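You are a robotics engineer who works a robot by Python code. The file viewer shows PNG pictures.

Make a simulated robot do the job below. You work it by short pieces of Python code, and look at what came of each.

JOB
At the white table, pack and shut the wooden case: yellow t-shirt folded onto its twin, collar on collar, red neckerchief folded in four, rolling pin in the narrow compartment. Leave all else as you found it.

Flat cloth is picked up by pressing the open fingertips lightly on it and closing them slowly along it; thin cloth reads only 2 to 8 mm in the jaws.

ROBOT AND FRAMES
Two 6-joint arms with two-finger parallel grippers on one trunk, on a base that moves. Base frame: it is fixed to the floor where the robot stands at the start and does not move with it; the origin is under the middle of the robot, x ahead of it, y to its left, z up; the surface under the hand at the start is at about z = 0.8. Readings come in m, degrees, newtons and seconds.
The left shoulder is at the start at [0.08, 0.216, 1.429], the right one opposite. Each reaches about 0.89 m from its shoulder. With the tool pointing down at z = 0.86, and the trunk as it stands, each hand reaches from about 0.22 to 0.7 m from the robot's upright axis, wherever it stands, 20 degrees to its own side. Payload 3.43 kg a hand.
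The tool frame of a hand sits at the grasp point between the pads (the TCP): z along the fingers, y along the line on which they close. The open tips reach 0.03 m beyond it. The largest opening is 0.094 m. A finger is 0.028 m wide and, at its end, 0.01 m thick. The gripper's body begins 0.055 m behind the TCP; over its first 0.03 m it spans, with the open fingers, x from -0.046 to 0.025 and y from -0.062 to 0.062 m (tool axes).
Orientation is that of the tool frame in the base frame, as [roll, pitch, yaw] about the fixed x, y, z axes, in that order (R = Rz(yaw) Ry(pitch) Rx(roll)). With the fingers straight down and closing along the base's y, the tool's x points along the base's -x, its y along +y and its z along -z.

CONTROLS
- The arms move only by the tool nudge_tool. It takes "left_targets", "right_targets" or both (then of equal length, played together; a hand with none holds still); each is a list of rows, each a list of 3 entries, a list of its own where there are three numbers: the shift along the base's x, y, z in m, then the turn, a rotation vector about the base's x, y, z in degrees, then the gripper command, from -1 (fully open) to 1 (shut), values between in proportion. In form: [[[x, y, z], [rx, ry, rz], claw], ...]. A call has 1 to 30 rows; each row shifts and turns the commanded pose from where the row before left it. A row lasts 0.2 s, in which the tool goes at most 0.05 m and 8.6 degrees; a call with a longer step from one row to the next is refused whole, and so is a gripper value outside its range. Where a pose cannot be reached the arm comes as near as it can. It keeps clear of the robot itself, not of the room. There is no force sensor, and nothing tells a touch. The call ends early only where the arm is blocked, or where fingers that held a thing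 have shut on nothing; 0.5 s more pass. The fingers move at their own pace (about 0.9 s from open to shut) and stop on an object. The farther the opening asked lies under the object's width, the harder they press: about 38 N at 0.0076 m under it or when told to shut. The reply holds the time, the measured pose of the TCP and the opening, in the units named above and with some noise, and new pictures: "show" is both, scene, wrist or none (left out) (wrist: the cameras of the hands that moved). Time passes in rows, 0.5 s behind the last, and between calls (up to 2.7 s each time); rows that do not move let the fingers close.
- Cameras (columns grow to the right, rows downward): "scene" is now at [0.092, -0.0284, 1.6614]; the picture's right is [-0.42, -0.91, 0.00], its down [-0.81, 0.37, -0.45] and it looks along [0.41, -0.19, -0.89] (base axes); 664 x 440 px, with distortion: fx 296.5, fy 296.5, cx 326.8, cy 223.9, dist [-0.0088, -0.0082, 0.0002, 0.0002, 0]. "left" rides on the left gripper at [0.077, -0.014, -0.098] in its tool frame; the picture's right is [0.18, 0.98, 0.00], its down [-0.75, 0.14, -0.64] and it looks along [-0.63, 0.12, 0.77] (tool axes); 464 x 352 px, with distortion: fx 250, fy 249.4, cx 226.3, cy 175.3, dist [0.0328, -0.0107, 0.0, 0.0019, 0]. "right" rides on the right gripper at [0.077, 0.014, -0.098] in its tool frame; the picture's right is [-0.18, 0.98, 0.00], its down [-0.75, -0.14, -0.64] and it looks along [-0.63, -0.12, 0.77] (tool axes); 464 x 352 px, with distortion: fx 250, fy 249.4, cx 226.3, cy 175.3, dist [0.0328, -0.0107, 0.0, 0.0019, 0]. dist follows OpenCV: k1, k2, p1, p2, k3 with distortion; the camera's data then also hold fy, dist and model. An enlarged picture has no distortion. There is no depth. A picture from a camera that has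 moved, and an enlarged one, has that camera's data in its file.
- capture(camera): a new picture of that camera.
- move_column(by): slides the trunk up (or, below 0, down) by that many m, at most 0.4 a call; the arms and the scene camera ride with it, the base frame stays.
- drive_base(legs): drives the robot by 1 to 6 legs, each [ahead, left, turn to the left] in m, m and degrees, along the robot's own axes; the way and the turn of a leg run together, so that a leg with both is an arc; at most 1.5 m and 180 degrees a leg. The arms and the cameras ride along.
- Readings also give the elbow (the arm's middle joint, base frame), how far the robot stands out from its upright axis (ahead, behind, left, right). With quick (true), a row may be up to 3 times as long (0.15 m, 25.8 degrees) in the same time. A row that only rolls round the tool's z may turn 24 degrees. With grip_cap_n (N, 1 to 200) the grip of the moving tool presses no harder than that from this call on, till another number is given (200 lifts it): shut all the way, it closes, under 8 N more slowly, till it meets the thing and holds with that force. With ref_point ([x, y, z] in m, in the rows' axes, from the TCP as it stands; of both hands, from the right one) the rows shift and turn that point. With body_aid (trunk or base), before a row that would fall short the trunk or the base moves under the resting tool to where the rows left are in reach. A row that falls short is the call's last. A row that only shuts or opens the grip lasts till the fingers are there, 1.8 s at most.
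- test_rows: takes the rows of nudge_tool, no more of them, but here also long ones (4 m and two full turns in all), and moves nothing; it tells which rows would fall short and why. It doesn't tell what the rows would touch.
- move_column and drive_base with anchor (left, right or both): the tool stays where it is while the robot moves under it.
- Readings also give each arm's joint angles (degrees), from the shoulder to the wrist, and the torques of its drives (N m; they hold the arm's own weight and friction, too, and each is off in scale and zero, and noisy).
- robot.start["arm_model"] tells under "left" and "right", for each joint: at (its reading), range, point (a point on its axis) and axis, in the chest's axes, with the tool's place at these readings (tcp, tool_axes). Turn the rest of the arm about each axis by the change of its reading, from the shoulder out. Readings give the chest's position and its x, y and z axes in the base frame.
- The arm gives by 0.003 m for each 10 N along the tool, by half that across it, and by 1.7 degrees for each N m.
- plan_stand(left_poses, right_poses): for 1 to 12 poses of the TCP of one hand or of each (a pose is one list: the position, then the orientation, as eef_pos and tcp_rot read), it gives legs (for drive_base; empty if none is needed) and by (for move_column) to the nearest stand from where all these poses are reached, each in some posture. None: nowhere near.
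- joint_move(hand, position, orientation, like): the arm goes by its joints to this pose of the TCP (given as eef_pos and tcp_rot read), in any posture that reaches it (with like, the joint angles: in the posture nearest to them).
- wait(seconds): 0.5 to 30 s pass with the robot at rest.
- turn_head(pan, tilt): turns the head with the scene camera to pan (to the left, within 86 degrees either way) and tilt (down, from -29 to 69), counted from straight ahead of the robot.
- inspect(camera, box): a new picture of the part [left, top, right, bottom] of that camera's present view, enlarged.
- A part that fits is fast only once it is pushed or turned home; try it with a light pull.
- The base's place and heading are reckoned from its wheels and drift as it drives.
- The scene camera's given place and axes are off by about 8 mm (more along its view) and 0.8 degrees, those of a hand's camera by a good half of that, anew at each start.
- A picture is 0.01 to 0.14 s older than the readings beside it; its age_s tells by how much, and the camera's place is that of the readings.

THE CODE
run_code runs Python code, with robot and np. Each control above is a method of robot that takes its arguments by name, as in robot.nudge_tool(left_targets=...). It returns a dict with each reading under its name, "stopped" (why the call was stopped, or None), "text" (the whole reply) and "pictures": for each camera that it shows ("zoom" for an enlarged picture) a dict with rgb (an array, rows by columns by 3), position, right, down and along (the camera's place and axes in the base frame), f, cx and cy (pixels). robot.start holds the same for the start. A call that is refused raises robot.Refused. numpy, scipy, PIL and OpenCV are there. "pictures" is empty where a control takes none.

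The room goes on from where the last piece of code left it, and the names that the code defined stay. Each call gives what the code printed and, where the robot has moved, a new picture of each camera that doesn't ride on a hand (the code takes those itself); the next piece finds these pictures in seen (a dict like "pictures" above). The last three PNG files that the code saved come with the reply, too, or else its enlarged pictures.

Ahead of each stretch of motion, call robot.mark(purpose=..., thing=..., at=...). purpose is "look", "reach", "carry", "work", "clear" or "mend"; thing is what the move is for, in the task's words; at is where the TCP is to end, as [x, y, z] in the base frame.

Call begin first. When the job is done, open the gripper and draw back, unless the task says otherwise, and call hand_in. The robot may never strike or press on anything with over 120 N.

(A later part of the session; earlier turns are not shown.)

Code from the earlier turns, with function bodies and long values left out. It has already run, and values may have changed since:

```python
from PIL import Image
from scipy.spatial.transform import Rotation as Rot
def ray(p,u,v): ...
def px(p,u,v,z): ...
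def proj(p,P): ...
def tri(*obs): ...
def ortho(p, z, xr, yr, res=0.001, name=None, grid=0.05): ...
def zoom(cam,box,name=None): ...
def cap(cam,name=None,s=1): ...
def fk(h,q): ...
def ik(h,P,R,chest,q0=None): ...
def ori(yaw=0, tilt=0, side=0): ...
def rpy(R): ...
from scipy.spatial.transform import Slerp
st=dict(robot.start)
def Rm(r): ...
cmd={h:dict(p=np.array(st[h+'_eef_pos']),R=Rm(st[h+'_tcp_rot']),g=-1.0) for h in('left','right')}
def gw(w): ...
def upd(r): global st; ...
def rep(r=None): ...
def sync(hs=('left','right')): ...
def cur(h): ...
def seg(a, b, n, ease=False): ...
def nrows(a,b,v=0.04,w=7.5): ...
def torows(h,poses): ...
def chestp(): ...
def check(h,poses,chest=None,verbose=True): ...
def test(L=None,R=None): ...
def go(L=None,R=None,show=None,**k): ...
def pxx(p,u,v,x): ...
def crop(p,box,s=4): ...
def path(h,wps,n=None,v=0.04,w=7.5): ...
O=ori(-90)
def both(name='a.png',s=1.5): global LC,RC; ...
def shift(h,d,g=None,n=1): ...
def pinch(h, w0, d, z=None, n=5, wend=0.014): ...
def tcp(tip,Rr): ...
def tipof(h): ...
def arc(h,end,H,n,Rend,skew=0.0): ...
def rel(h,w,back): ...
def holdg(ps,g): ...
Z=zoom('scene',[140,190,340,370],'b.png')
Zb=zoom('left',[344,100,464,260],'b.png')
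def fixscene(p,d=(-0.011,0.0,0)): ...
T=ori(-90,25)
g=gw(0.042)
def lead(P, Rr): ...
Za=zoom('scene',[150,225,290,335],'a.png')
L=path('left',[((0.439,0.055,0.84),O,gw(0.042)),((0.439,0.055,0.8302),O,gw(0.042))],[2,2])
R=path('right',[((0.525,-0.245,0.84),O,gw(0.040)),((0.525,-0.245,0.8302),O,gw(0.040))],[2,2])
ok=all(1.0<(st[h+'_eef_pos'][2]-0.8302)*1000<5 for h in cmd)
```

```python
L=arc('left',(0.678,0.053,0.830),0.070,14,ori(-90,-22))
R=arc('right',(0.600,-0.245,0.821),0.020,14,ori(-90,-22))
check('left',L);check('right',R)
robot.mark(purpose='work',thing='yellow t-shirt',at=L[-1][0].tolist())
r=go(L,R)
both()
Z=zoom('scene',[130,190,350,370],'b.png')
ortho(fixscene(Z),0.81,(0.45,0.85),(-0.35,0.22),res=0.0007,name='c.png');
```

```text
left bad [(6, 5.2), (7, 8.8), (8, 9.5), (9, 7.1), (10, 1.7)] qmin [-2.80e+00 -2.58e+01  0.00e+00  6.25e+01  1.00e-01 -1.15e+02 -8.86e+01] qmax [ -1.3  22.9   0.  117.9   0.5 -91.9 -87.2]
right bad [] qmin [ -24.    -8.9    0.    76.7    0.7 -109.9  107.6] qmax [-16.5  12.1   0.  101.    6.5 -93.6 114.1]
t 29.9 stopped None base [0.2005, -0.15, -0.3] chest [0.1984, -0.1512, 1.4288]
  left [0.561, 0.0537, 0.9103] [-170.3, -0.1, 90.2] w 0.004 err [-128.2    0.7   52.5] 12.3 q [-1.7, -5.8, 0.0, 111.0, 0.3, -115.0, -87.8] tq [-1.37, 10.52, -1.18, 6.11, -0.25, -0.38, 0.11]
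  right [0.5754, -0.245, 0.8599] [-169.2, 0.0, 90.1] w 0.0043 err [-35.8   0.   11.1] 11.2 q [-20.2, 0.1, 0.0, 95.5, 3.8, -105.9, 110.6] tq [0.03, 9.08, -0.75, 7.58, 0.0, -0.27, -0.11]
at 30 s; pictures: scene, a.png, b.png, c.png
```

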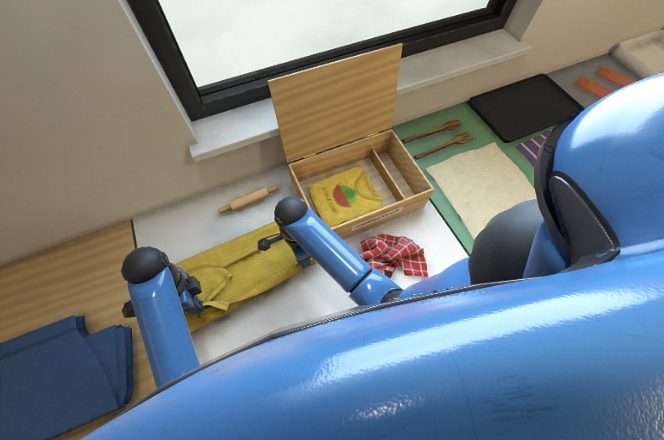

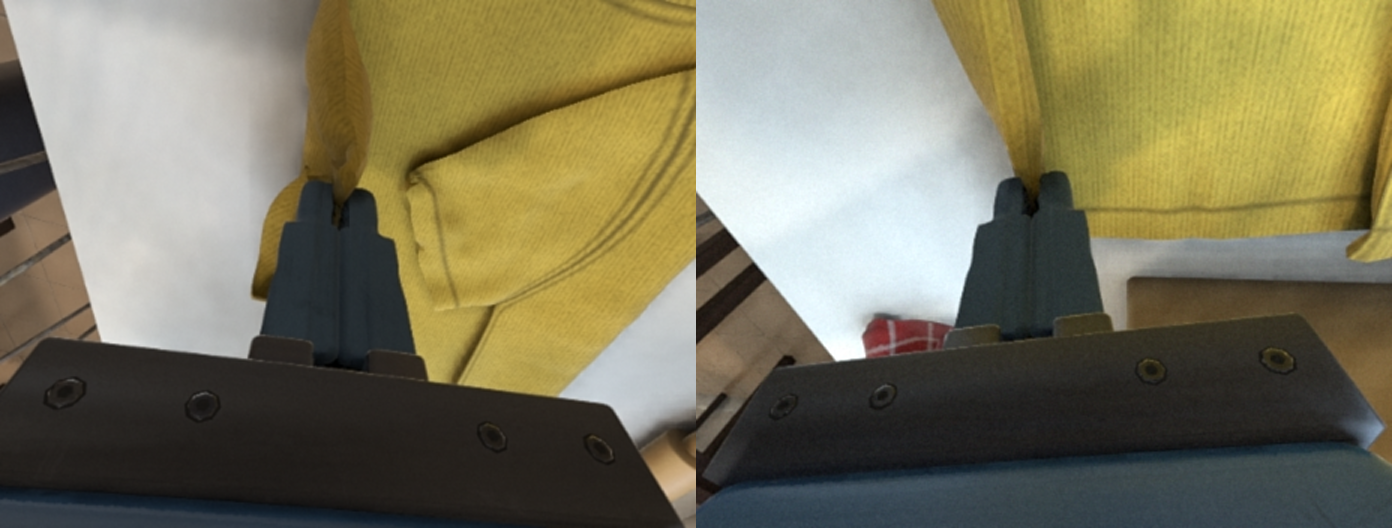

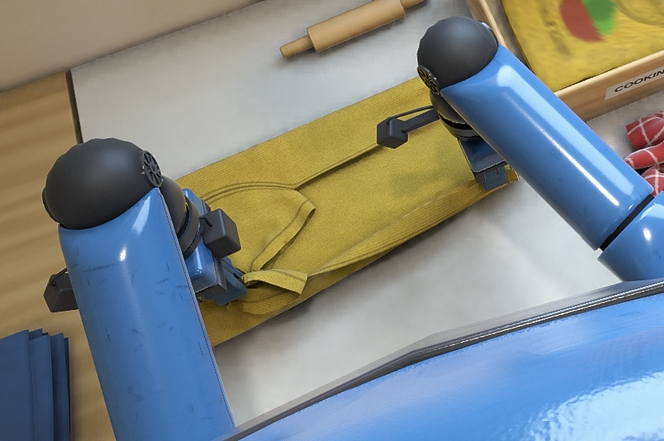

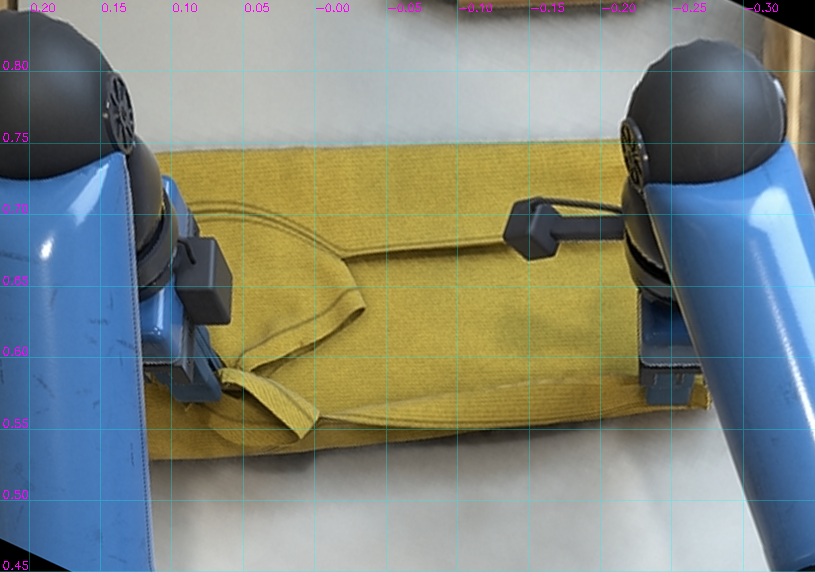

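```python
print(st['text'])
sync()
def rest(h,end,Rend,n,bulge):
    a=tipof(h);end=np.array(end);s=Slerp([0,1],Rot.from_matrix([cmd[h]['R'],Rend]));out=[]
    for i in range(1,n+1):
        t=i/n;P=a+(end-a)*np.array([np.sin(t*np.pi/2)*0.6+0.4*t,t,(1-np.cos(t*np.pi/2))*0.8+0.2*t])
        Rr=s(t**2.5).as_matrix();out.append((tcp(P,Rr),Rr,1.0))
    return out
L=rest('left',(0.678,0.053,0.830),ori(-90,-18),8,0)
R=rest('right',(0.600,-0.245,0.821),ori(-90,-20),8,0)
check('left',L);check('right',R);t=test(L,R)
```

```text
time: 29.9
left_eef_pos: [0.561, 0.0537, 0.9103]
left_tcp_rot: [-170.3, -0.1, 90.2]
left_width: 0.004
left_joint angles: [-1.7, -5.8, 0.0, 111.0, 0.3, -115.0, -87.8]
left_joint torques: [-1.37, 10.52, -1.18, 6.11, -0.25, -0.38, 0.11]
left_elbow: [0.28, 0.064, 1.065]
left hand out of reach, approached as far as the arm can: row 7 (row 7: joint 5 at its end (1 is at the shoulder); short by 0.012 m and 1.0 degrees)
right_eef_pos: [0.5754, -0.245, 0.8599]
right_tcp_rot: [-169.2, 0.0, 90.1]
right_width: 0.0043
right_joint angles: [-20.2, 0.1, 0.0, 95.5, 3.8, -105.9, 110.6]
right_joint torques: [0.03, 9.08, -0.75, 7.58, 0.0, -0.27, -0.11]
right_elbow: [0.314, -0.354, 1.067]
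left joints allow a turn about the tool's z of: [80.0, -260.0]
right joints allow a turn about the tool's z of: [60.0, -280.0]
trunk travel left (down, up): [-0.76, 0.08]
robot x, y, heading: [0.2005, -0.15, -0.3]
stands out: [0.47, 0.38, 0.37, 0.37]
chest position: [0.1984, -0.1512, 1.4288]
chest axes: [[1.0, -0.0032, 0.0005], [0.0032, 1.0, 0.0], [-0.0005, 0.0, 1.0]]
head pan, tilt: [-24.7, 63.1]
left bad [] qmin [  -1.9   -2.4    0.    68.7    0.3 -114.5  -88.6] qmax [  -1.4   19.6    0.   107.2    0.4 -106.3  -87.8]
right bad [] qmin [ -19.7    0.9    0.    79.3    3.8 -109.   107.9] qmax [ -16.9   10.6    0.    94.6    6.  -105.7  110.3]
every row is in reach
at 30 s; pictures: scene
```

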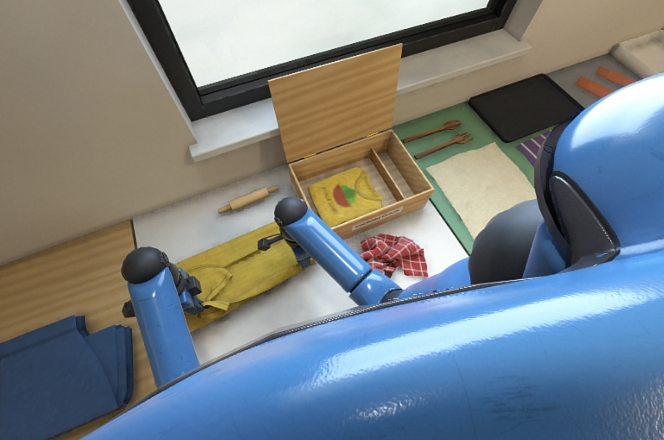

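```python
_go=go
def go(L=None,R=None,force=False,**k):
    if not force:
        for h,ps in(('left',L),('right',R)):
            if ps:
                b=check(h,ps,verbose=False)
                assert not b,(h,b)
    r=_go(L,R,**k)
    for line in r['text'].split('\n'):
        if 'reach' in line or 'block' in line or 'short' in line: print('!!',line)
    return r
robot.mark(purpose='work',thing='yellow t-shirt',at=L[-1][0].tolist())
r=go(L,R)
both()
Z=zoom('scene',[130,190,350,370],'b.png')
ortho(fixscene(Z),0.81,(0.45,0.85),(-0.35,0.22),res=0.0007,name='c.png');
```

```text
t 32.5 stopped None base [0.2005, -0.15, -0.3] chest [0.1988, -0.1512, 1.4288]
  left [0.6875, 0.0528, 0.8586] [-161.6, 0.2, 89.7] w 0.004 err [ 0.2 -0.2  0.1] 0.5 q [-1.2, 19.6, 0.0, 68.6, 0.5, -106.6, -88.9] tq [-1.16, 20.49, -2.14, 5.34, -0.27, -0.48, 0.03]
  right [0.6103, -0.2453, 0.8487] [-160.1, 0.0, 90.0] w 0.0043 err [ 0.  -0.3 -0.5] 0.1 q [-17.0, 10.5, 0.0, 79.3, 6.0, -108.9, 107.8] tq [0.27, 11.48, -0.99, 7.27, 0.04, -0.39, -0.13]
at 33 s; pictures: scene, a.png, b.png, c.png
```

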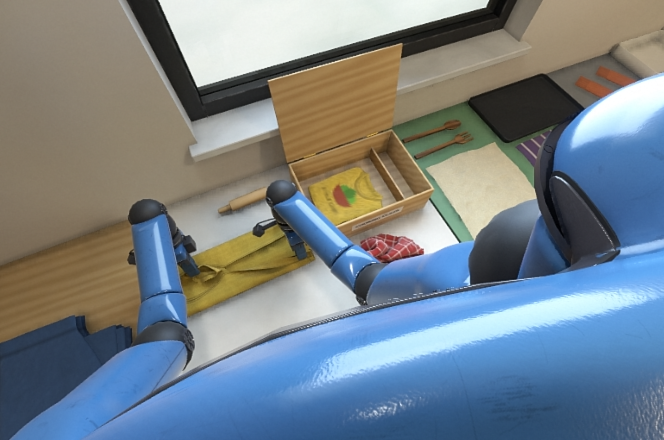

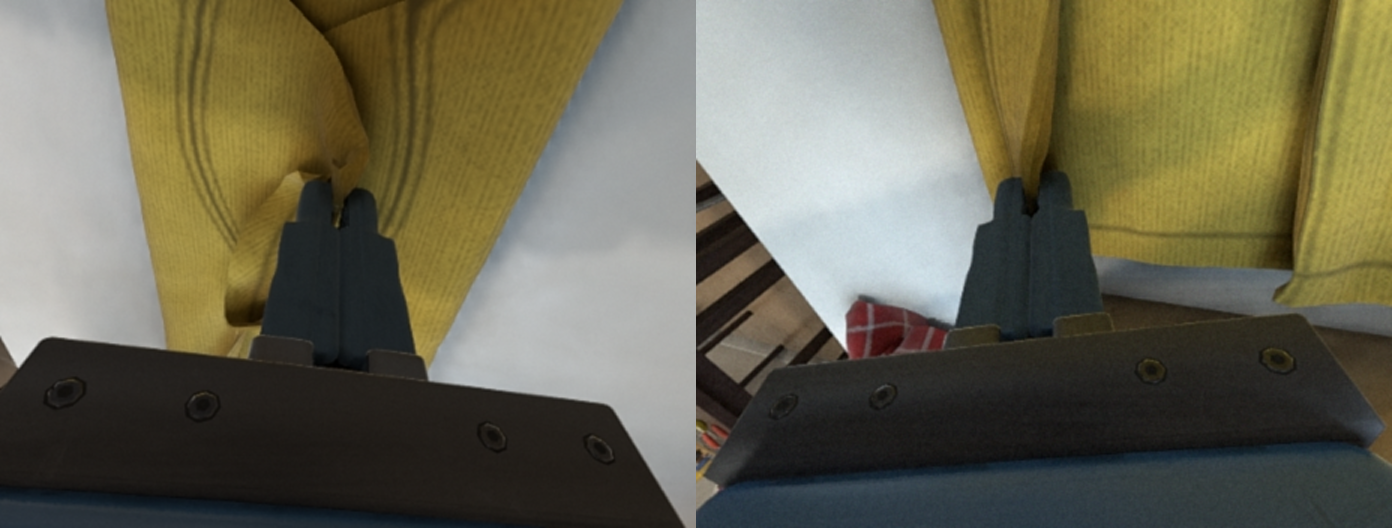

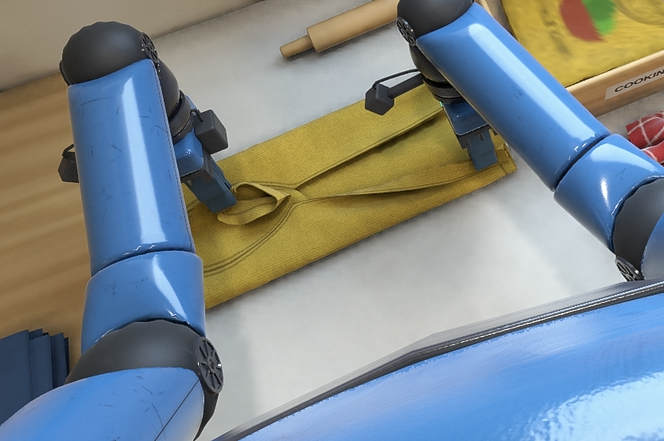

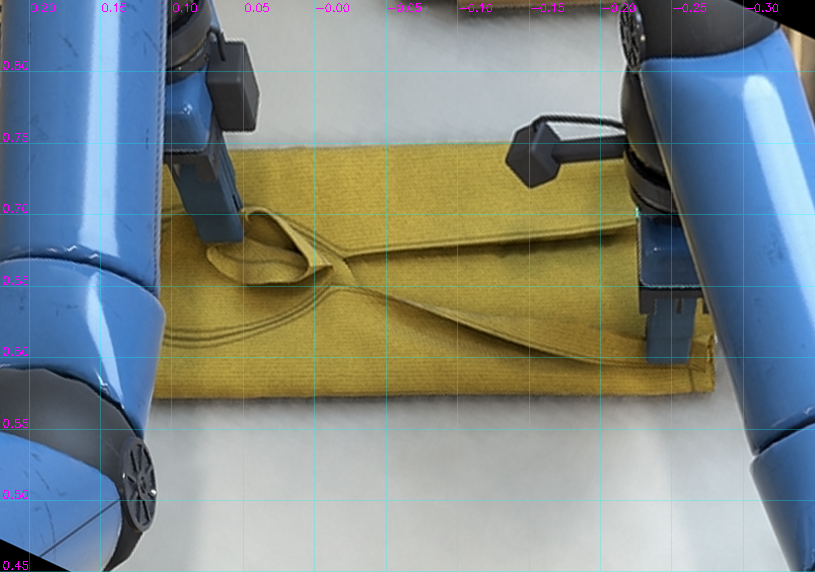

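```python
robot.mark(purpose='clear',thing='yellow t-shirt',at=[0.655,-0.235,0.885])
gL=gw(0.03);gR=gw(0.024)
pL,RL,_=cur('left');pR,RR,_=cur('right')
L=path('left',[(pL,RL,gL)],[1]);L=holdg(L,gL)+seg(L[-1],(pL+[0.025,0,0.008],RL,gL),2)
L+=seg(L[-1],(pL+[0.02,0,0.035],ori(-90,-12),gL),2)+seg((pL+[0.02,0,0.035],ori(-90,-12),gL),(np.array([0.64,0.05,0.895]),ori(-90,-10),gL),2)
R=[(pR,RR,gR)]+seg((pR,RR,gR),(tcp((0.64,-0.243,0.818),ori(-90,-6)),ori(-90,-6),gR),3)
R+=seg(R[-1],(np.array([0.658,-0.235,0.885]),ori(-90,0),gR),3)
r=go(L,R)
both()
Z=zoom('scene',[130,190,350,370],'b.png')
ortho(fixscene(Z),0.81,(0.45,0.85),(-0.35,0.22),res=0.0007,name='c.png');
# gripper body's half length from the hand camera
def tooltri(p,h,u,v,zt):
    d=ray(p,u,v)[0];Rr=Rm(st[h+'_tcp_rot']);o=Rr.T@(p['position']-np.array(st[h+'_eef_pos']));d=Rr.T@d
    return (o+d*(zt-o[2])/d[2]).round(4)
print(tooltri(LC,'left',28,225,-0.055),tooltri(LC,'left',409,269,-0.055))
```

```text
t 39.3 stopped None base [0.2004, -0.15, -0.3] chest [0.1993, -0.1513, 1.4288]
  left [0.6404, 0.0496, 0.8949] [-169.6, 0.2, 89.7] w 0.0299 err [ 0.4 -0.4 -0.1] 0.5 q [-1.8, 6.7, 0.0, 94.2, 0.5, -111.2, -88.2] tq [0.4, 16.73, -1.95, 5.41, -0.23, -0.5, 0.12]
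  right [0.659, -0.235, 0.8843] [-179.8, -0.2, 90.0] w 0.0245 err [ 1.   0.  -0.7] 0.3 q [-19.2, 7.5, 0.0, 91.9, 0.3, -99.5, 109.1] tq [0.56, 12.01, -0.79, 7.34, 0.05, -0.01, -0.17]
[ 0.0153 -0.0547 -0.055 ] [ 0.0144  0.0573 -0.055 ]
at 39 s; pictures: scene, a.png, b.png, c.png
```

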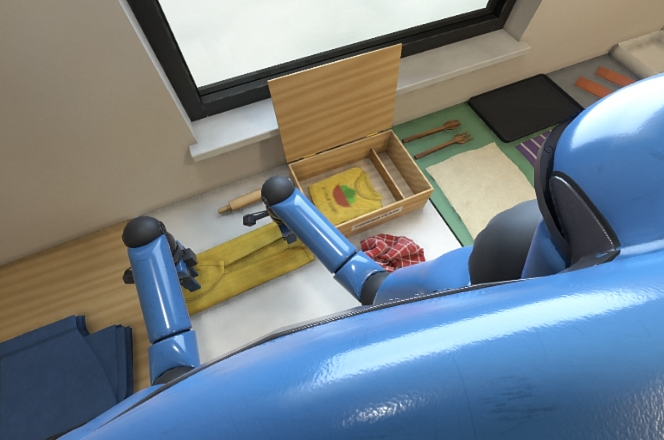

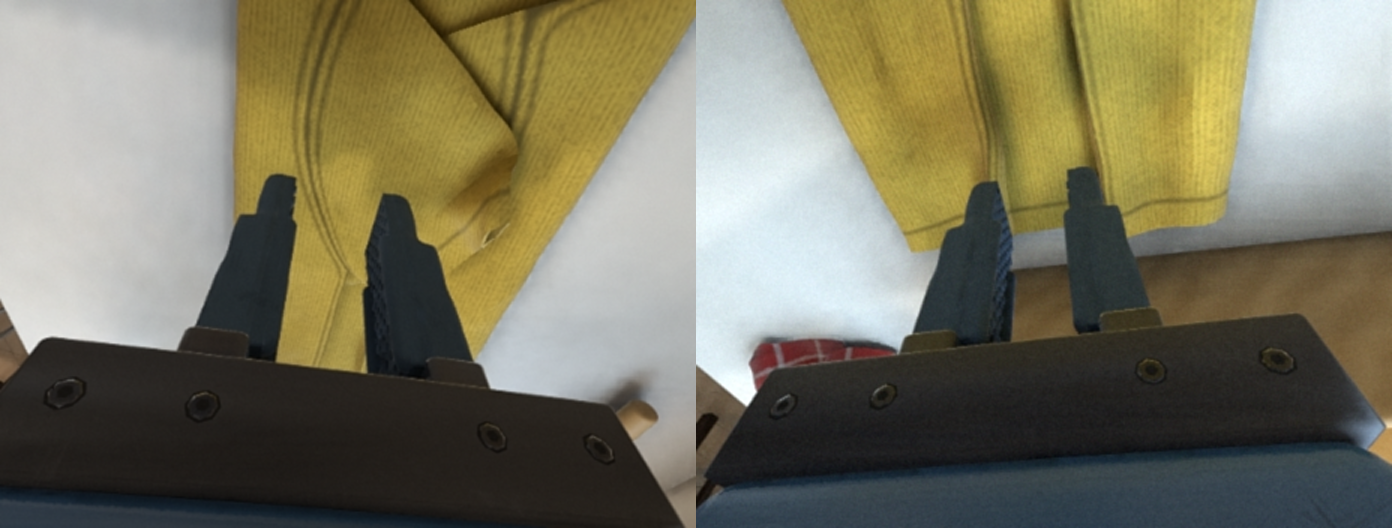

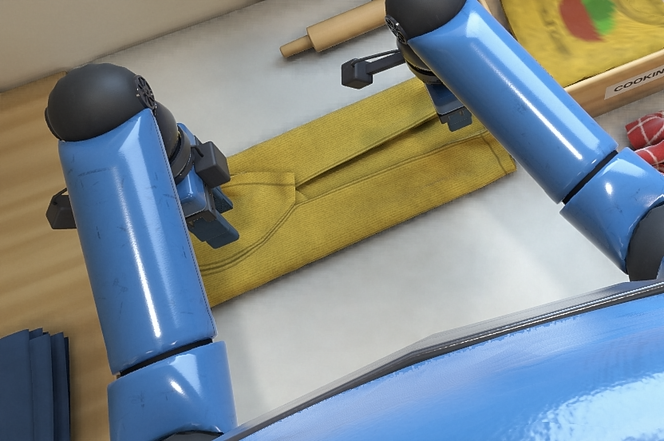

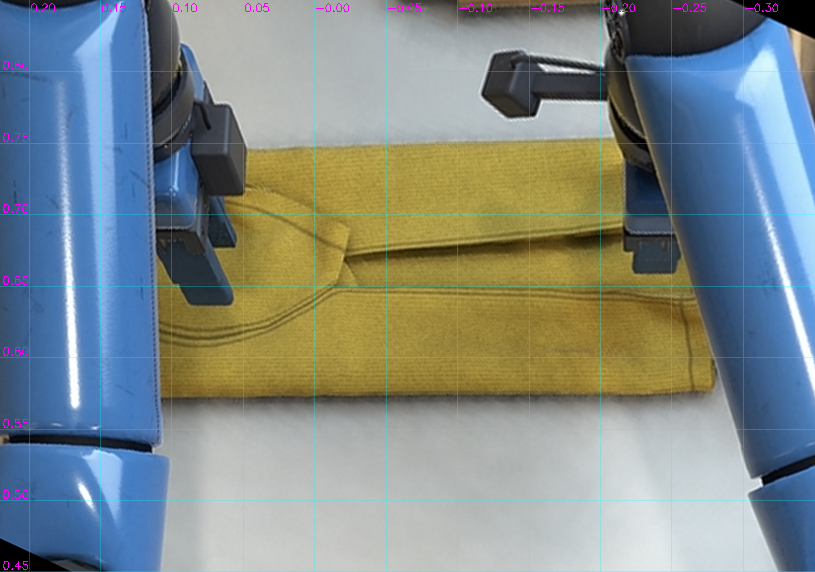

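```python
Zc=zoom('scene',[280,125,440,245],'a.png')
Image.fromarray(np.hstack([ortho(fixscene(Zc),0.825,(0.57,0.93),(-0.72,-0.28),res=0.0007),ortho(fixscene(Zc),0.912,(0.57,0.93),(-0.72,-0.28),res=0.0007)])).save('b.png')
ortho(RC,0.807,(0.53,0.8),(-0.36,-0.12),res=0.0005,name='c.png')
for cz in (1.43,1.40,1.37,1.34):
    print(cz,[ik('right',tcp((0.66,0.125,0.802),ori(0,t)),ori(0,t),np.array([0.199,-0.151,cz]))[1] for t in (0,10,15,20,25)])
for cz in (1.43,1.47,1.505):
  for P in [(0.66,0.05,0.98),(0.70,-0.15,1.08),(0.735,-0.33,1.08),(0.735,-0.5,0.85)]:
    print(cz,P,[ik('right',tcp(P,ori(0,t)),ori(0,t),np.array([0.199,-0.151,cz]))[1] for t in (0,10,15,20,25)])
```

```text
1.43 [37.7, 25.2, 20.4, 16.7, 14.3]
1.4 [25.8, 12.8, 7.7, 3.7, 0.9]
1.37 [15.1, 1.6, 0.0, 0.0, 0.0]
1.34 [5.5, 0.0, 0.0, 0.0, 0.0]
1.43 (0.66, 0.05, 0.98) [0.0, 0.0, 0.0, 0.0, 0.0]
1.43 (0.7, -0.15, 1.08) [53.6, 31.3, 19.8, 7.9, 0.0]
1.43 (0.735, -0.33, 1.08) [57.2, 32.2, 19.4, 6.5, 0.0]
1.43 (0.735, -0.5, 0.85) [0.0, 0.0, 0.0, 0.0, 0.0]
1.47 (0.66, 0.05, 0.98) [0.0, 0.0, 0.0, 0.0, 0.0]
1.47 (0.7, -0.15, 1.08) [34.3, 12.5, 1.2, 0.0, 0.0]
1.47 (0.735, -0.33, 1.08) [38.0, 13.4, 0.7, 0.0, 0.0]
1.47 (0.735, -0.5, 0.85) [0.0, 0.0, 0.0, 0.0, 0.0]
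1.505 (0.66, 0.05, 0.98) [0.0, 0.0, 0.0, 0.0, 0.0]
1.505 (0.7, -0.15, 1.08) [16.6, 0.0, 0.0, 0.0, 0.0]
1.505 (0.735, -0.33, 1.08) [20.5, 0.0, 0.0, 0.0, 0.0]
1.505 (0.735, -0.5, 0.85) [0.0, 0.0, 0.0, 0.0, 0.0]
at 39 s; pictures: a.png, b.png, c.png
```

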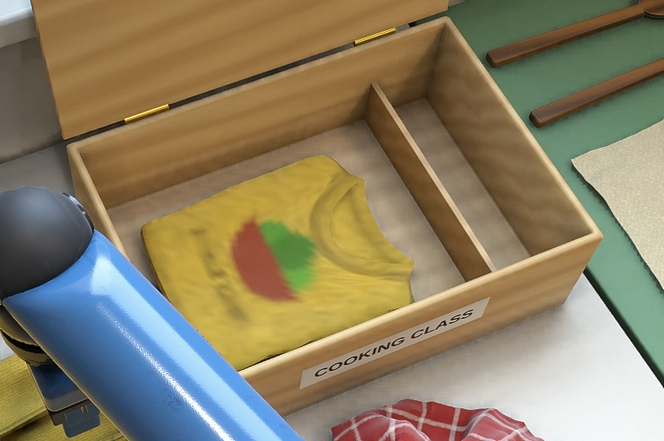

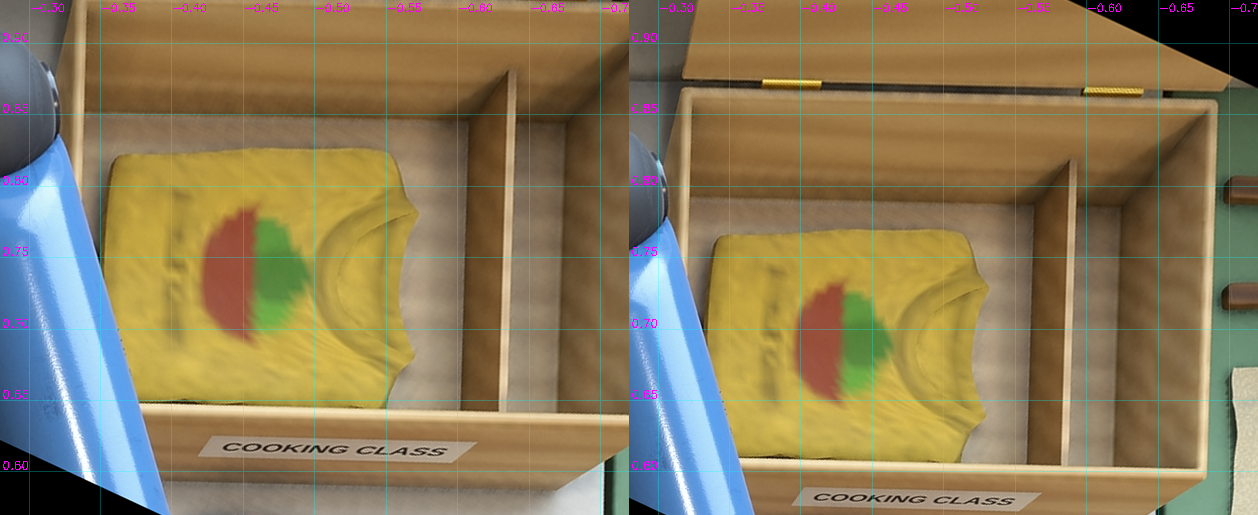

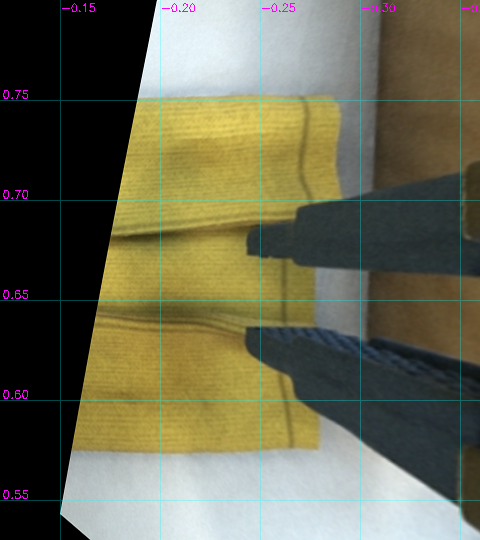

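```python
T15=ori(0,15)
robot.mark(purpose='reach',thing='yellow t-shirt',at=[0.657,-0.239,0.831])
R=holdg(path('right',[(tcp((0.666,-0.239,0.888),T15),T15,gw(0.04))],[12]),gw(0.04))
L=path('left',[((0.57,0.14,0.96),ori(-90,5),gL),((0.47,0.30,1.02),ori(-90,15),gL)],[4,8])
r=go(L,R)
r=upd(robot.move_column(by=-0.06))
for h in cmd: cmd[h]['p']=cmd[h]['p']+[0,0,-0.06]
rep()
both()
Z=zoom('scene',[110,190,350,370],'b.png')
ortho(fixscene(Z),0.81,(0.5,0.8),(-0.35,0.22),res=0.0006,name='c.png');
```

```text
Traceback (most recent call last):
  File "code29", line 6, in <module>
    r=go(L,R)
  File "code26", line 8, in go
    assert not b,(h,b)
           ^^^^^
AssertionError: ('left', [(11, 4.3)])
at 39 s; pictures: none, as the robot has not moved
```

```python
L=path('left',[((0.57,0.14,0.96),ori(-90,7),gL),((0.47,0.30,1.02),ori(-90,23),gL)],[4,8])
r=go(L,R)
r=upd(robot.move_column(by=-0.06))
for h in cmd: cmd[h]['p']=cmd[h]['p']+[0,0,-0.06]
rep()
both()
Z=zoom('scene',[110,190,350,370],'b.png')
ortho(fixscene(Z),0.81,(0.5,0.8),(-0.35,0.22),res=0.0006,name='c.png');
```

```text
t 41.7 stopped None base [0.2005, -0.15, -0.3] chest [0.1992, -0.1512, 1.4288]
  left [0.5093, 0.2377, 0.9964] [163.5, 0.0, 89.7] w 0.0299 err [ 39.3 -62.3 -23.6] 6.5 q [45.6, -13.8, 0.0, 133.4, 12.3, -107.6, -130.8] tq [-0.56, 6.87, -1.68, 5.3, 0.03, 0.01, 0.21]
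  right [0.6587, -0.2373, 0.9079] [177.7, 11.8, 156.9] w 0.0403 err [ 0.5  1.7 -9.1] 22.9 q [-22.5, 1.9, 0.0, 102.1, -6.7, -94.0, 44.0] tq [0.39, 9.96, -0.77, 7.48, -0.11, 0.15, -0.1]
!! left hand out of reach, approached as far as the arm can: row 9 (row 9: the arm would meet the robot's body; short by 0.003 m and 0.0 degrees)
t 43.0 stopped None base [0.2005, -0.15, -0.3] chest [0.1992, -0.1511, 1.3686]
  left [0.5098, 0.2371, 0.9366] [163.5, 0.0, 89.7] w 0.0299 err [ 39.8 -62.9 -23.4] 6.5 q [45.4, -13.8, 0.0, 133.5, 12.3, -107.6, -130.6] tq [-0.95, 6.61, -1.2, 5.17, -0.06, -0.08, 0.12]
  right [0.6592, -0.2375, 0.8487] [177.7, 11.7, 156.8] w 0.0403 err [ 1.   1.5 -8.3] 23.0 q [-22.4, 2.0, 0.0, 102.2, -6.7, -94.2, 44.1] tq [0.24, 9.71, -0.87, 7.46, -0.13, 0.25, -0.13]
at 43 s; pictures: scene, a.png, b.png, c.png
```

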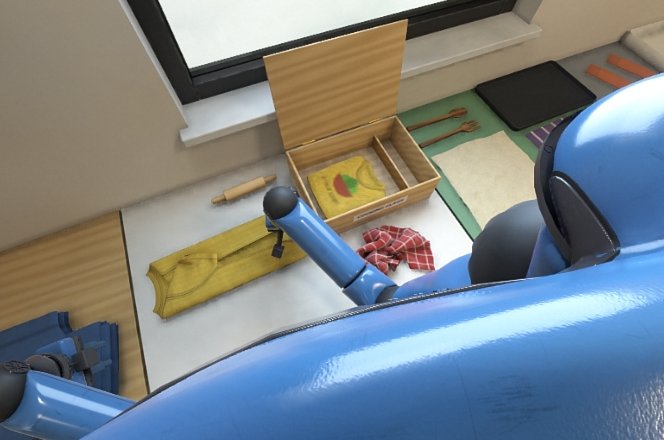

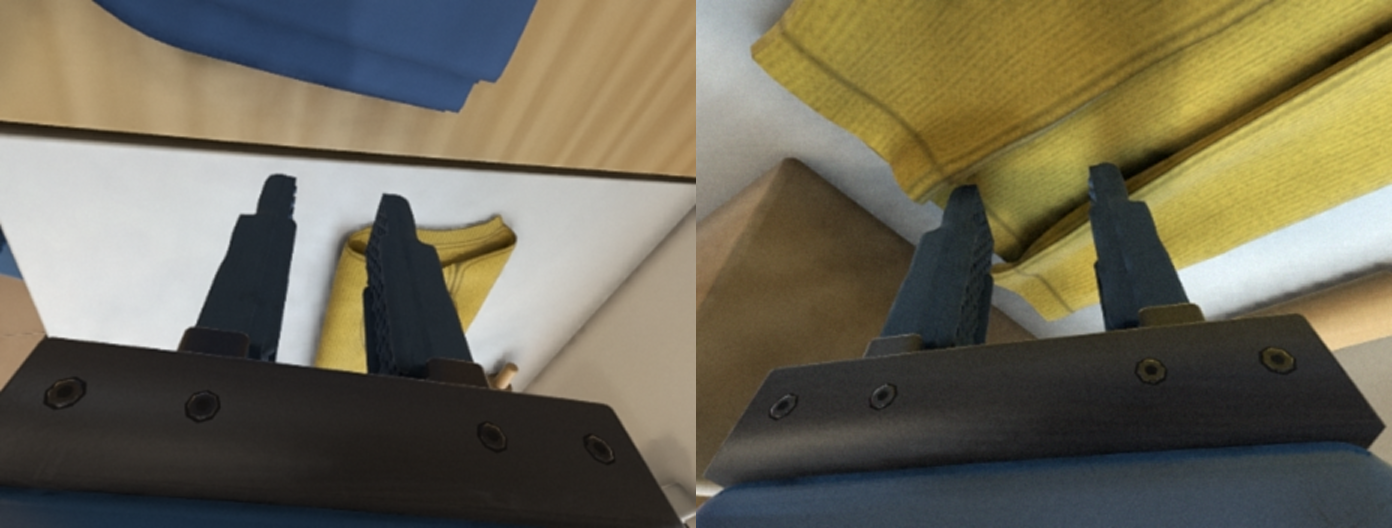

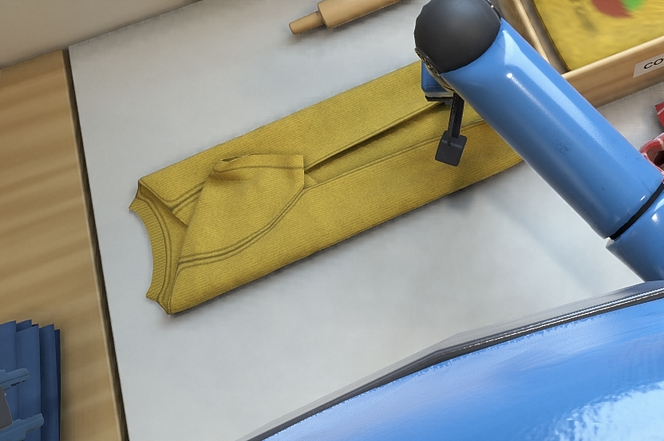

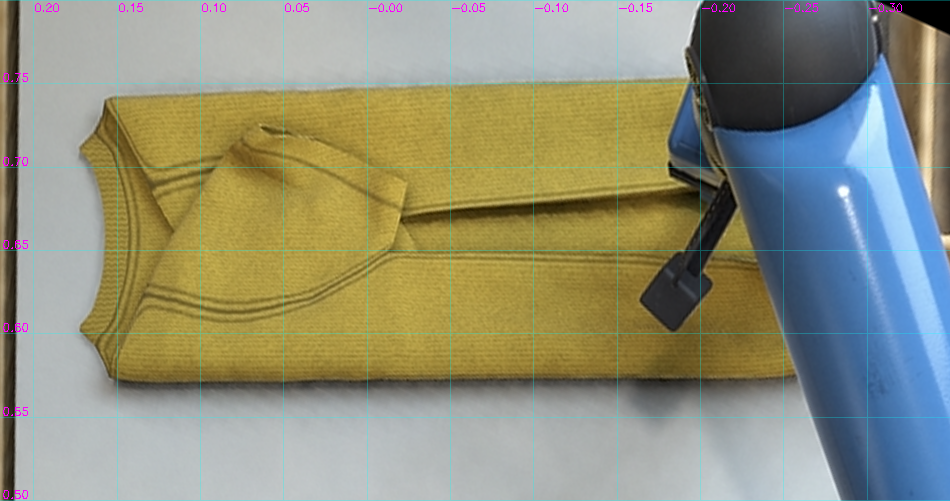

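```python
sync()
def go(L=None,R=None,force=False,**k):
    n=max(len(L or []),len(R or []))
    if L: L=list(L)+[L[-1]]*(n-len(L))
    if R: R=list(R)+[R[-1]]*(n-len(R))
    if not force:
        kw={}
        if L: kw['left_targets']=torows('left',L[:30])
        if R: kw['right_targets']=torows('right',R[:30])
        t=robot.test_rows(**kw)['text']
        assert 'every row is in reach' in t,t
        if n>30:
            for h,ps in(('left',L),('right',R)):
                if ps: assert not check(h,ps,verbose=False)
    r=_go(L,R,**k)
    if 'out of reach' in r['text'] or r['stopped']:
        sync(); raise RuntimeError(r['text'])
    return r
robot.mark(purpose='reach',thing='yellow t-shirt',at=[0.657,-0.239,0.832])
R=path('right',[(tcp((0.666,-0.238,0.822),T15),T15,gw(0.04)),(tcp((0.666,-0.239,0.8025),T15),T15,gw(0.04))],[4,3])
L=path('left',[((0.57,0.36,0.96),ori(-75,16),gL)],[7])
r=go(L,R)
both()
print('tip',np.array(st['right_eef_pos'])+0.03*Rm(st['right_tcp_rot'])[:,2])
```

```text
t 44.9 stopped None base [0.2005, -0.15, -0.3] chest [0.1981, -0.1508, 1.3688]
  left [0.5684, 0.361, 0.9598] [164.4, 4.4, 104.4] w 0.0299 err [-1.6  1.  -0.2] 0.3 q [52.2, 8.5, 0.0, 114.2, 13.9, -112.3, -120.5] tq [-0.93, 16.82, -1.6, 5.56, -0.05, -0.18, 0.03]
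  right [0.6584, -0.2388, 0.8347] [-179.8, 14.9, 180.0] w 0.0403 err [0.2 0.2 3.2] 0.2 q [-21.6, -0.5, 0.0, 101.9, -5.5, -87.6, 21.0] tq [0.17, 6.78, -0.86, 5.38, 0.14, -0.07, -0.16]
tip [ 0.66611394 -0.23890472  0.80570889]
at 45 s; pictures: scene, a.png
```

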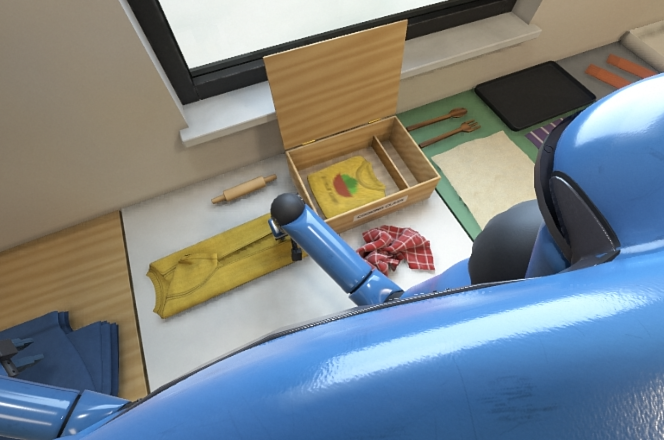

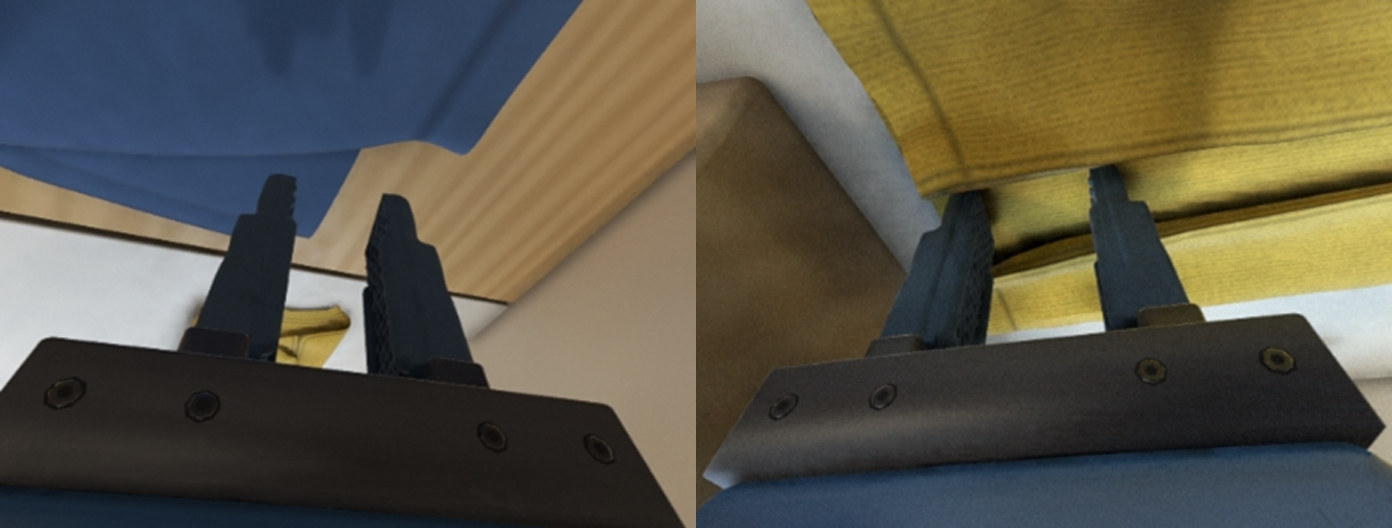

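```python
r=go(None,pinch('right',0.04,[0,1,0],0.8325))
both()
```

```text
t 46.6 stopped None base [0.2005, -0.1501, -0.3] chest [0.1987, -0.1513, 1.3687]
  left [0.569, 0.3603, 0.9591] [164.4, 4.3, 104.4] w 0.0299 err [-1.   0.3 -0.9] 0.2 q [52.1, 8.4, 0.0, 114.2, 13.8, -112.1, -120.6] tq [-1.36, 16.92, -1.39, 5.9, 0.02, -0.01, 0.18]
  right [0.6586, -0.222, 0.8348] [180.0, 15.1, -180.0] w 0.0043 err [ 0.4 -0.5  2.3] 0.1 q [-24.1, 0.4, 0.0, 101.0, -6.0, -87.5, 23.4] tq [-0.52, 7.4, -0.87, 5.87, 0.45, 0.08, -0.11]
at 47 s; pictures: scene, a.png
```

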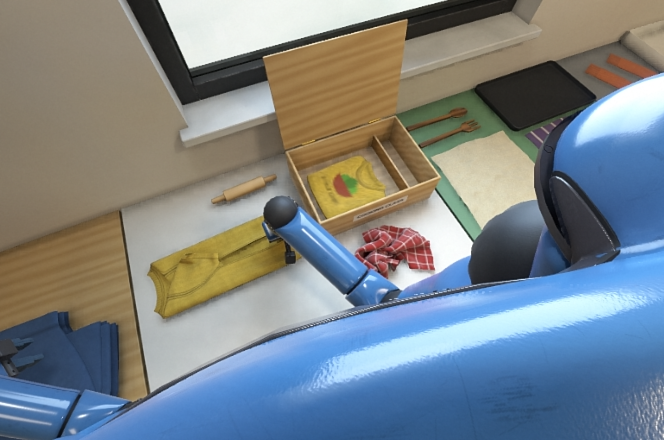

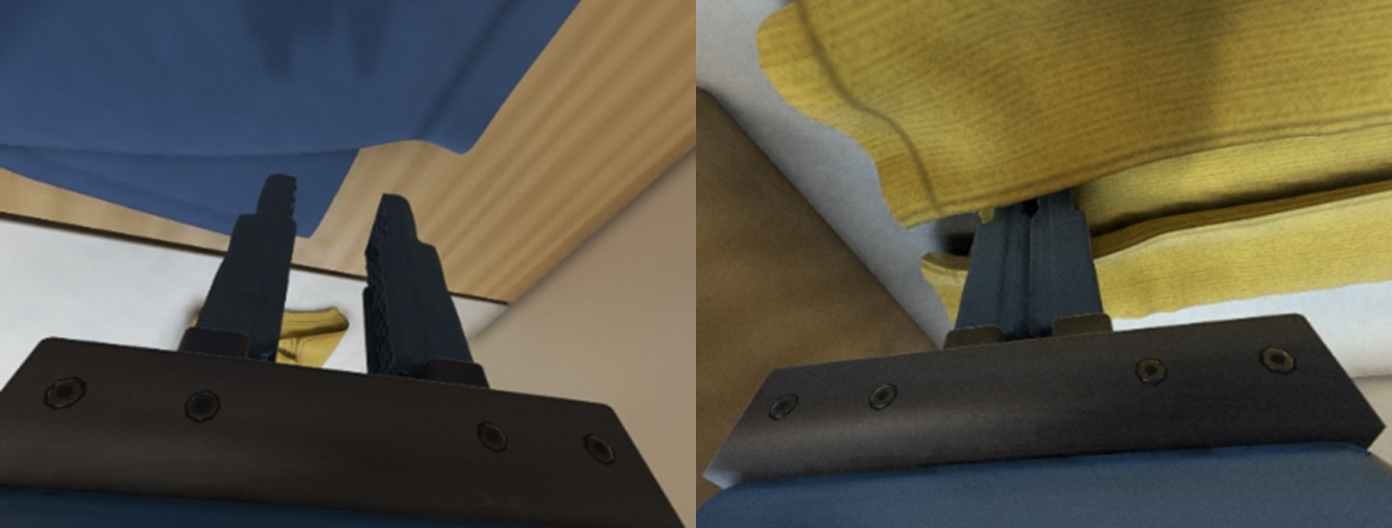

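```python
A=arc('right',(0.661,0.090,0.838),0.085,18,T15)
robot.mark(purpose='work',thing='yellow t-shirt',at=A[-1][0].tolist())
r=go(None,A[:12])
both()
Z=zoom('scene',[110,190,350,370],'b.png')
```

```text
t 49.6 stopped None base [0.2005, -0.15, -0.3] chest [0.1992, -0.1514, 1.3687]
  left [0.5693, 0.3603, 0.9591] [164.4, 4.3, 104.4] w 0.0299 err [-0.7  0.3 -0.9] 0.2 q [52.1, 8.4, 0.0, 114.2, 13.8, -112.1, -120.6] tq [-0.93, 17.01, -1.92, 5.52, -0.01, -0.08, 0.03]
  right [0.6537, 0.0055, 0.9308] [179.9, 14.9, 180.0] w 0.004 err [-0.9 -0.1 -0.5] 0.1 q [-49.3, 24.2, 0.0, 86.2, -11.4, -100.2, 46.1] tq [0.72, 16.04, -0.89, 8.0, -0.1, 0.28, -0.2]
at 50 s; pictures: scene, a.png, b.png
```

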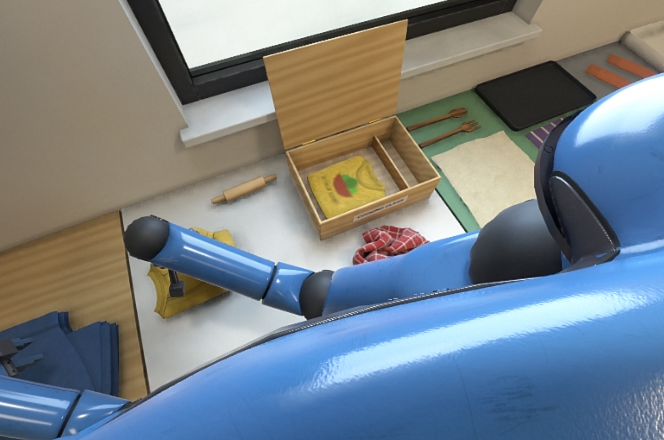

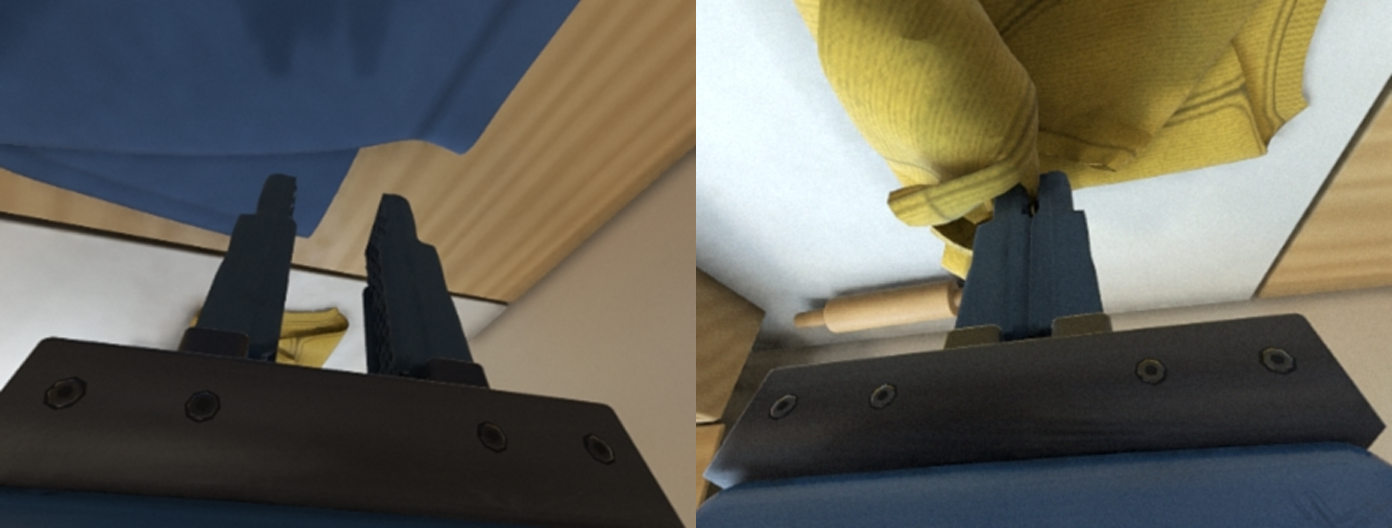

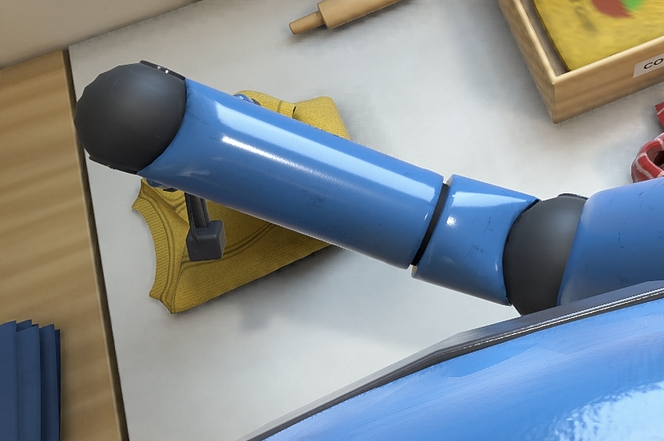

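```python
r=go(None,A[12:])
both()
Z=zoom('scene',[110,190,350,370],'b.png')
```

```text
t 51.6 stopped None base [0.2005, -0.15, -0.3] chest [0.1993, -0.1511, 1.3687]
  left [0.5694, 0.3605, 0.9589] [164.4, 4.3, 104.4] w 0.0299 err [-0.6  0.5 -1.1] 0.2 q [52.1, 8.4, 0.0, 114.2, 13.8, -112.1, -120.6] tq [-1.16, 16.87, -1.56, 5.15, 0.09, -0.1, 0.17]
  right [0.6531, 0.09, 0.8661] [-179.9, 14.9, -180.0] w 0.004 err [-0.1 -0.  -0.9] 0.1 q [-55.1, 35.6, 0.0, 55.4, -12.4, -82.6, 55.6] tq [0.02, 19.5, -0.94, 7.63, -0.27, 0.14, -0.14]
at 52 s; pictures: scene, a.png, b.png
```

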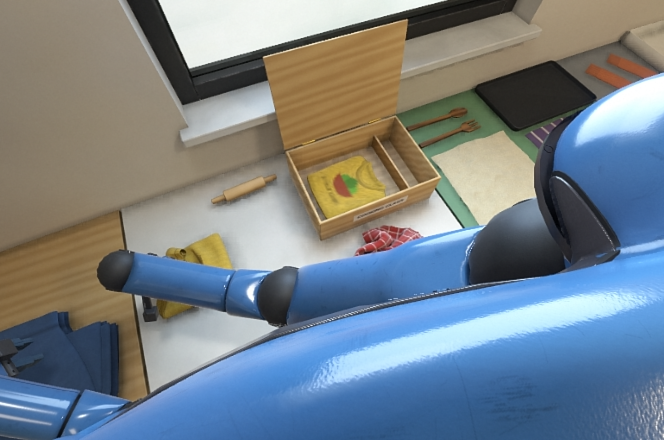

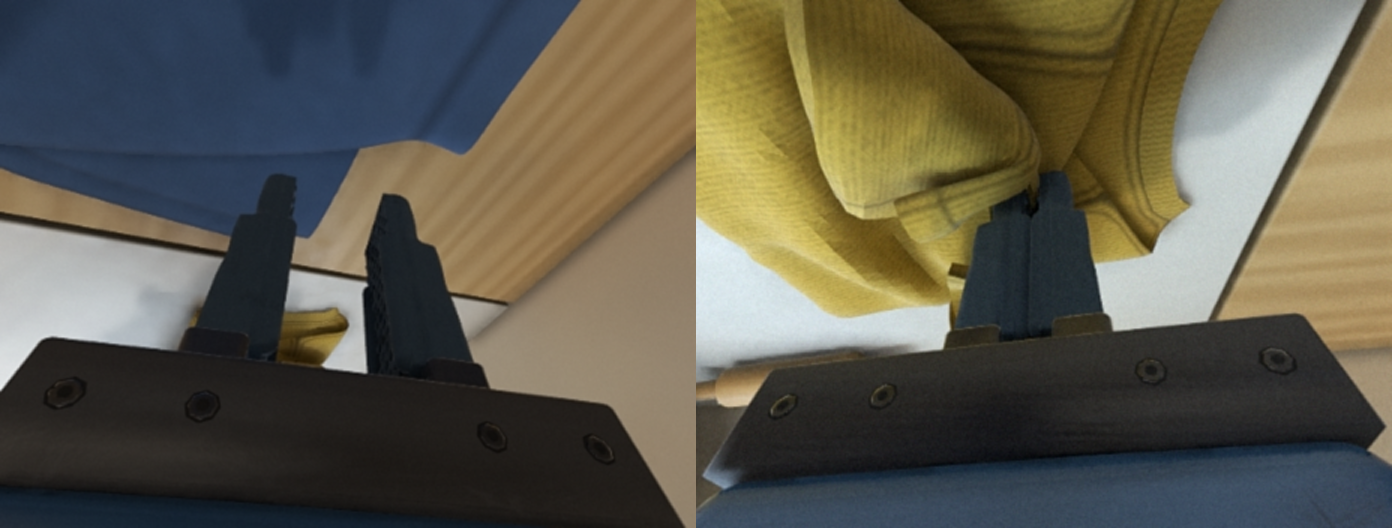

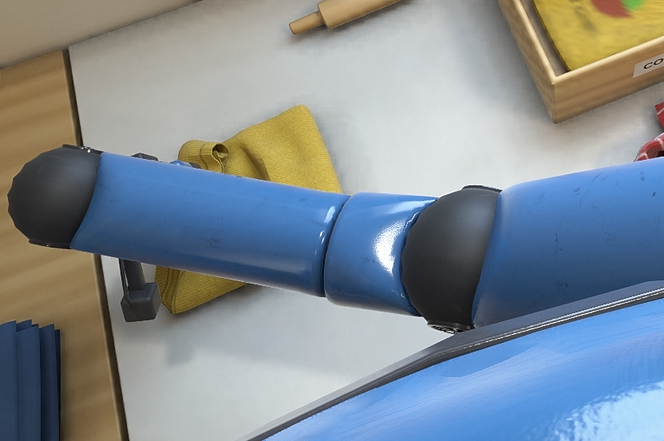

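```python
Z=zoom('scene',[140,220,260,330],'b.png')
Image.fromarray(np.hstack([ortho(fixscene(Z),0.825,(0.53,0.8),(-0.12,0.22),res=0.0005),ortho(RC,0.83,(0.53,0.8),(-0.12,0.22),res=0.0005)])).save('c.png')
for sd in (0,-10,-20,-30,-40):
  for cz in (1.37,1.3,1.25):
    print(sd,cz,[ik('right',tcp((0.66,y,0.835),ori(0,15,sd)),ori(0,15,sd),np.array([0.199,-0.151,cz]))[1] for y in (0.09,0.11,0.13,0.15)])
```

```text
0 1.37 [0.0, 0.0, 0.0, 0.0]
0 1.3 [0.0, 0.0, 0.0, 0.0]
0 1.25 [0.0, 0.0, 0.0, 0.0]
-10 1.37 [0.0, 0.0, 9.5, 20.1]
-10 1.3 [0.0, 0.0, 0.0, 1.1]
-10 1.25 [0.0, 0.0, 0.0, 0.0]
-20 1.37 [11.4, 21.6, 32.0, 42.5]
-20 1.3 [0.0, 2.6, 13.1, 23.8]
-20 1.25 [0.0, 0.0, 2.5, 13.3]
-30 1.37 [34.1, 44.3, 54.7, 65.2]
-30 1.3 [14.8, 25.3, 35.9, 46.6]
-30 1.25 [3.6, 14.2, 25.0, 36.0]
-40 1.37 [56.9, 67.1, 77.5, 88.0]
-40 1.3 [37.3, 47.8, 58.4, 69.2]
-40 1.25 [25.7, 36.4, 47.3, 58.3]
at 52 s; pictures: b.png, c.png
```

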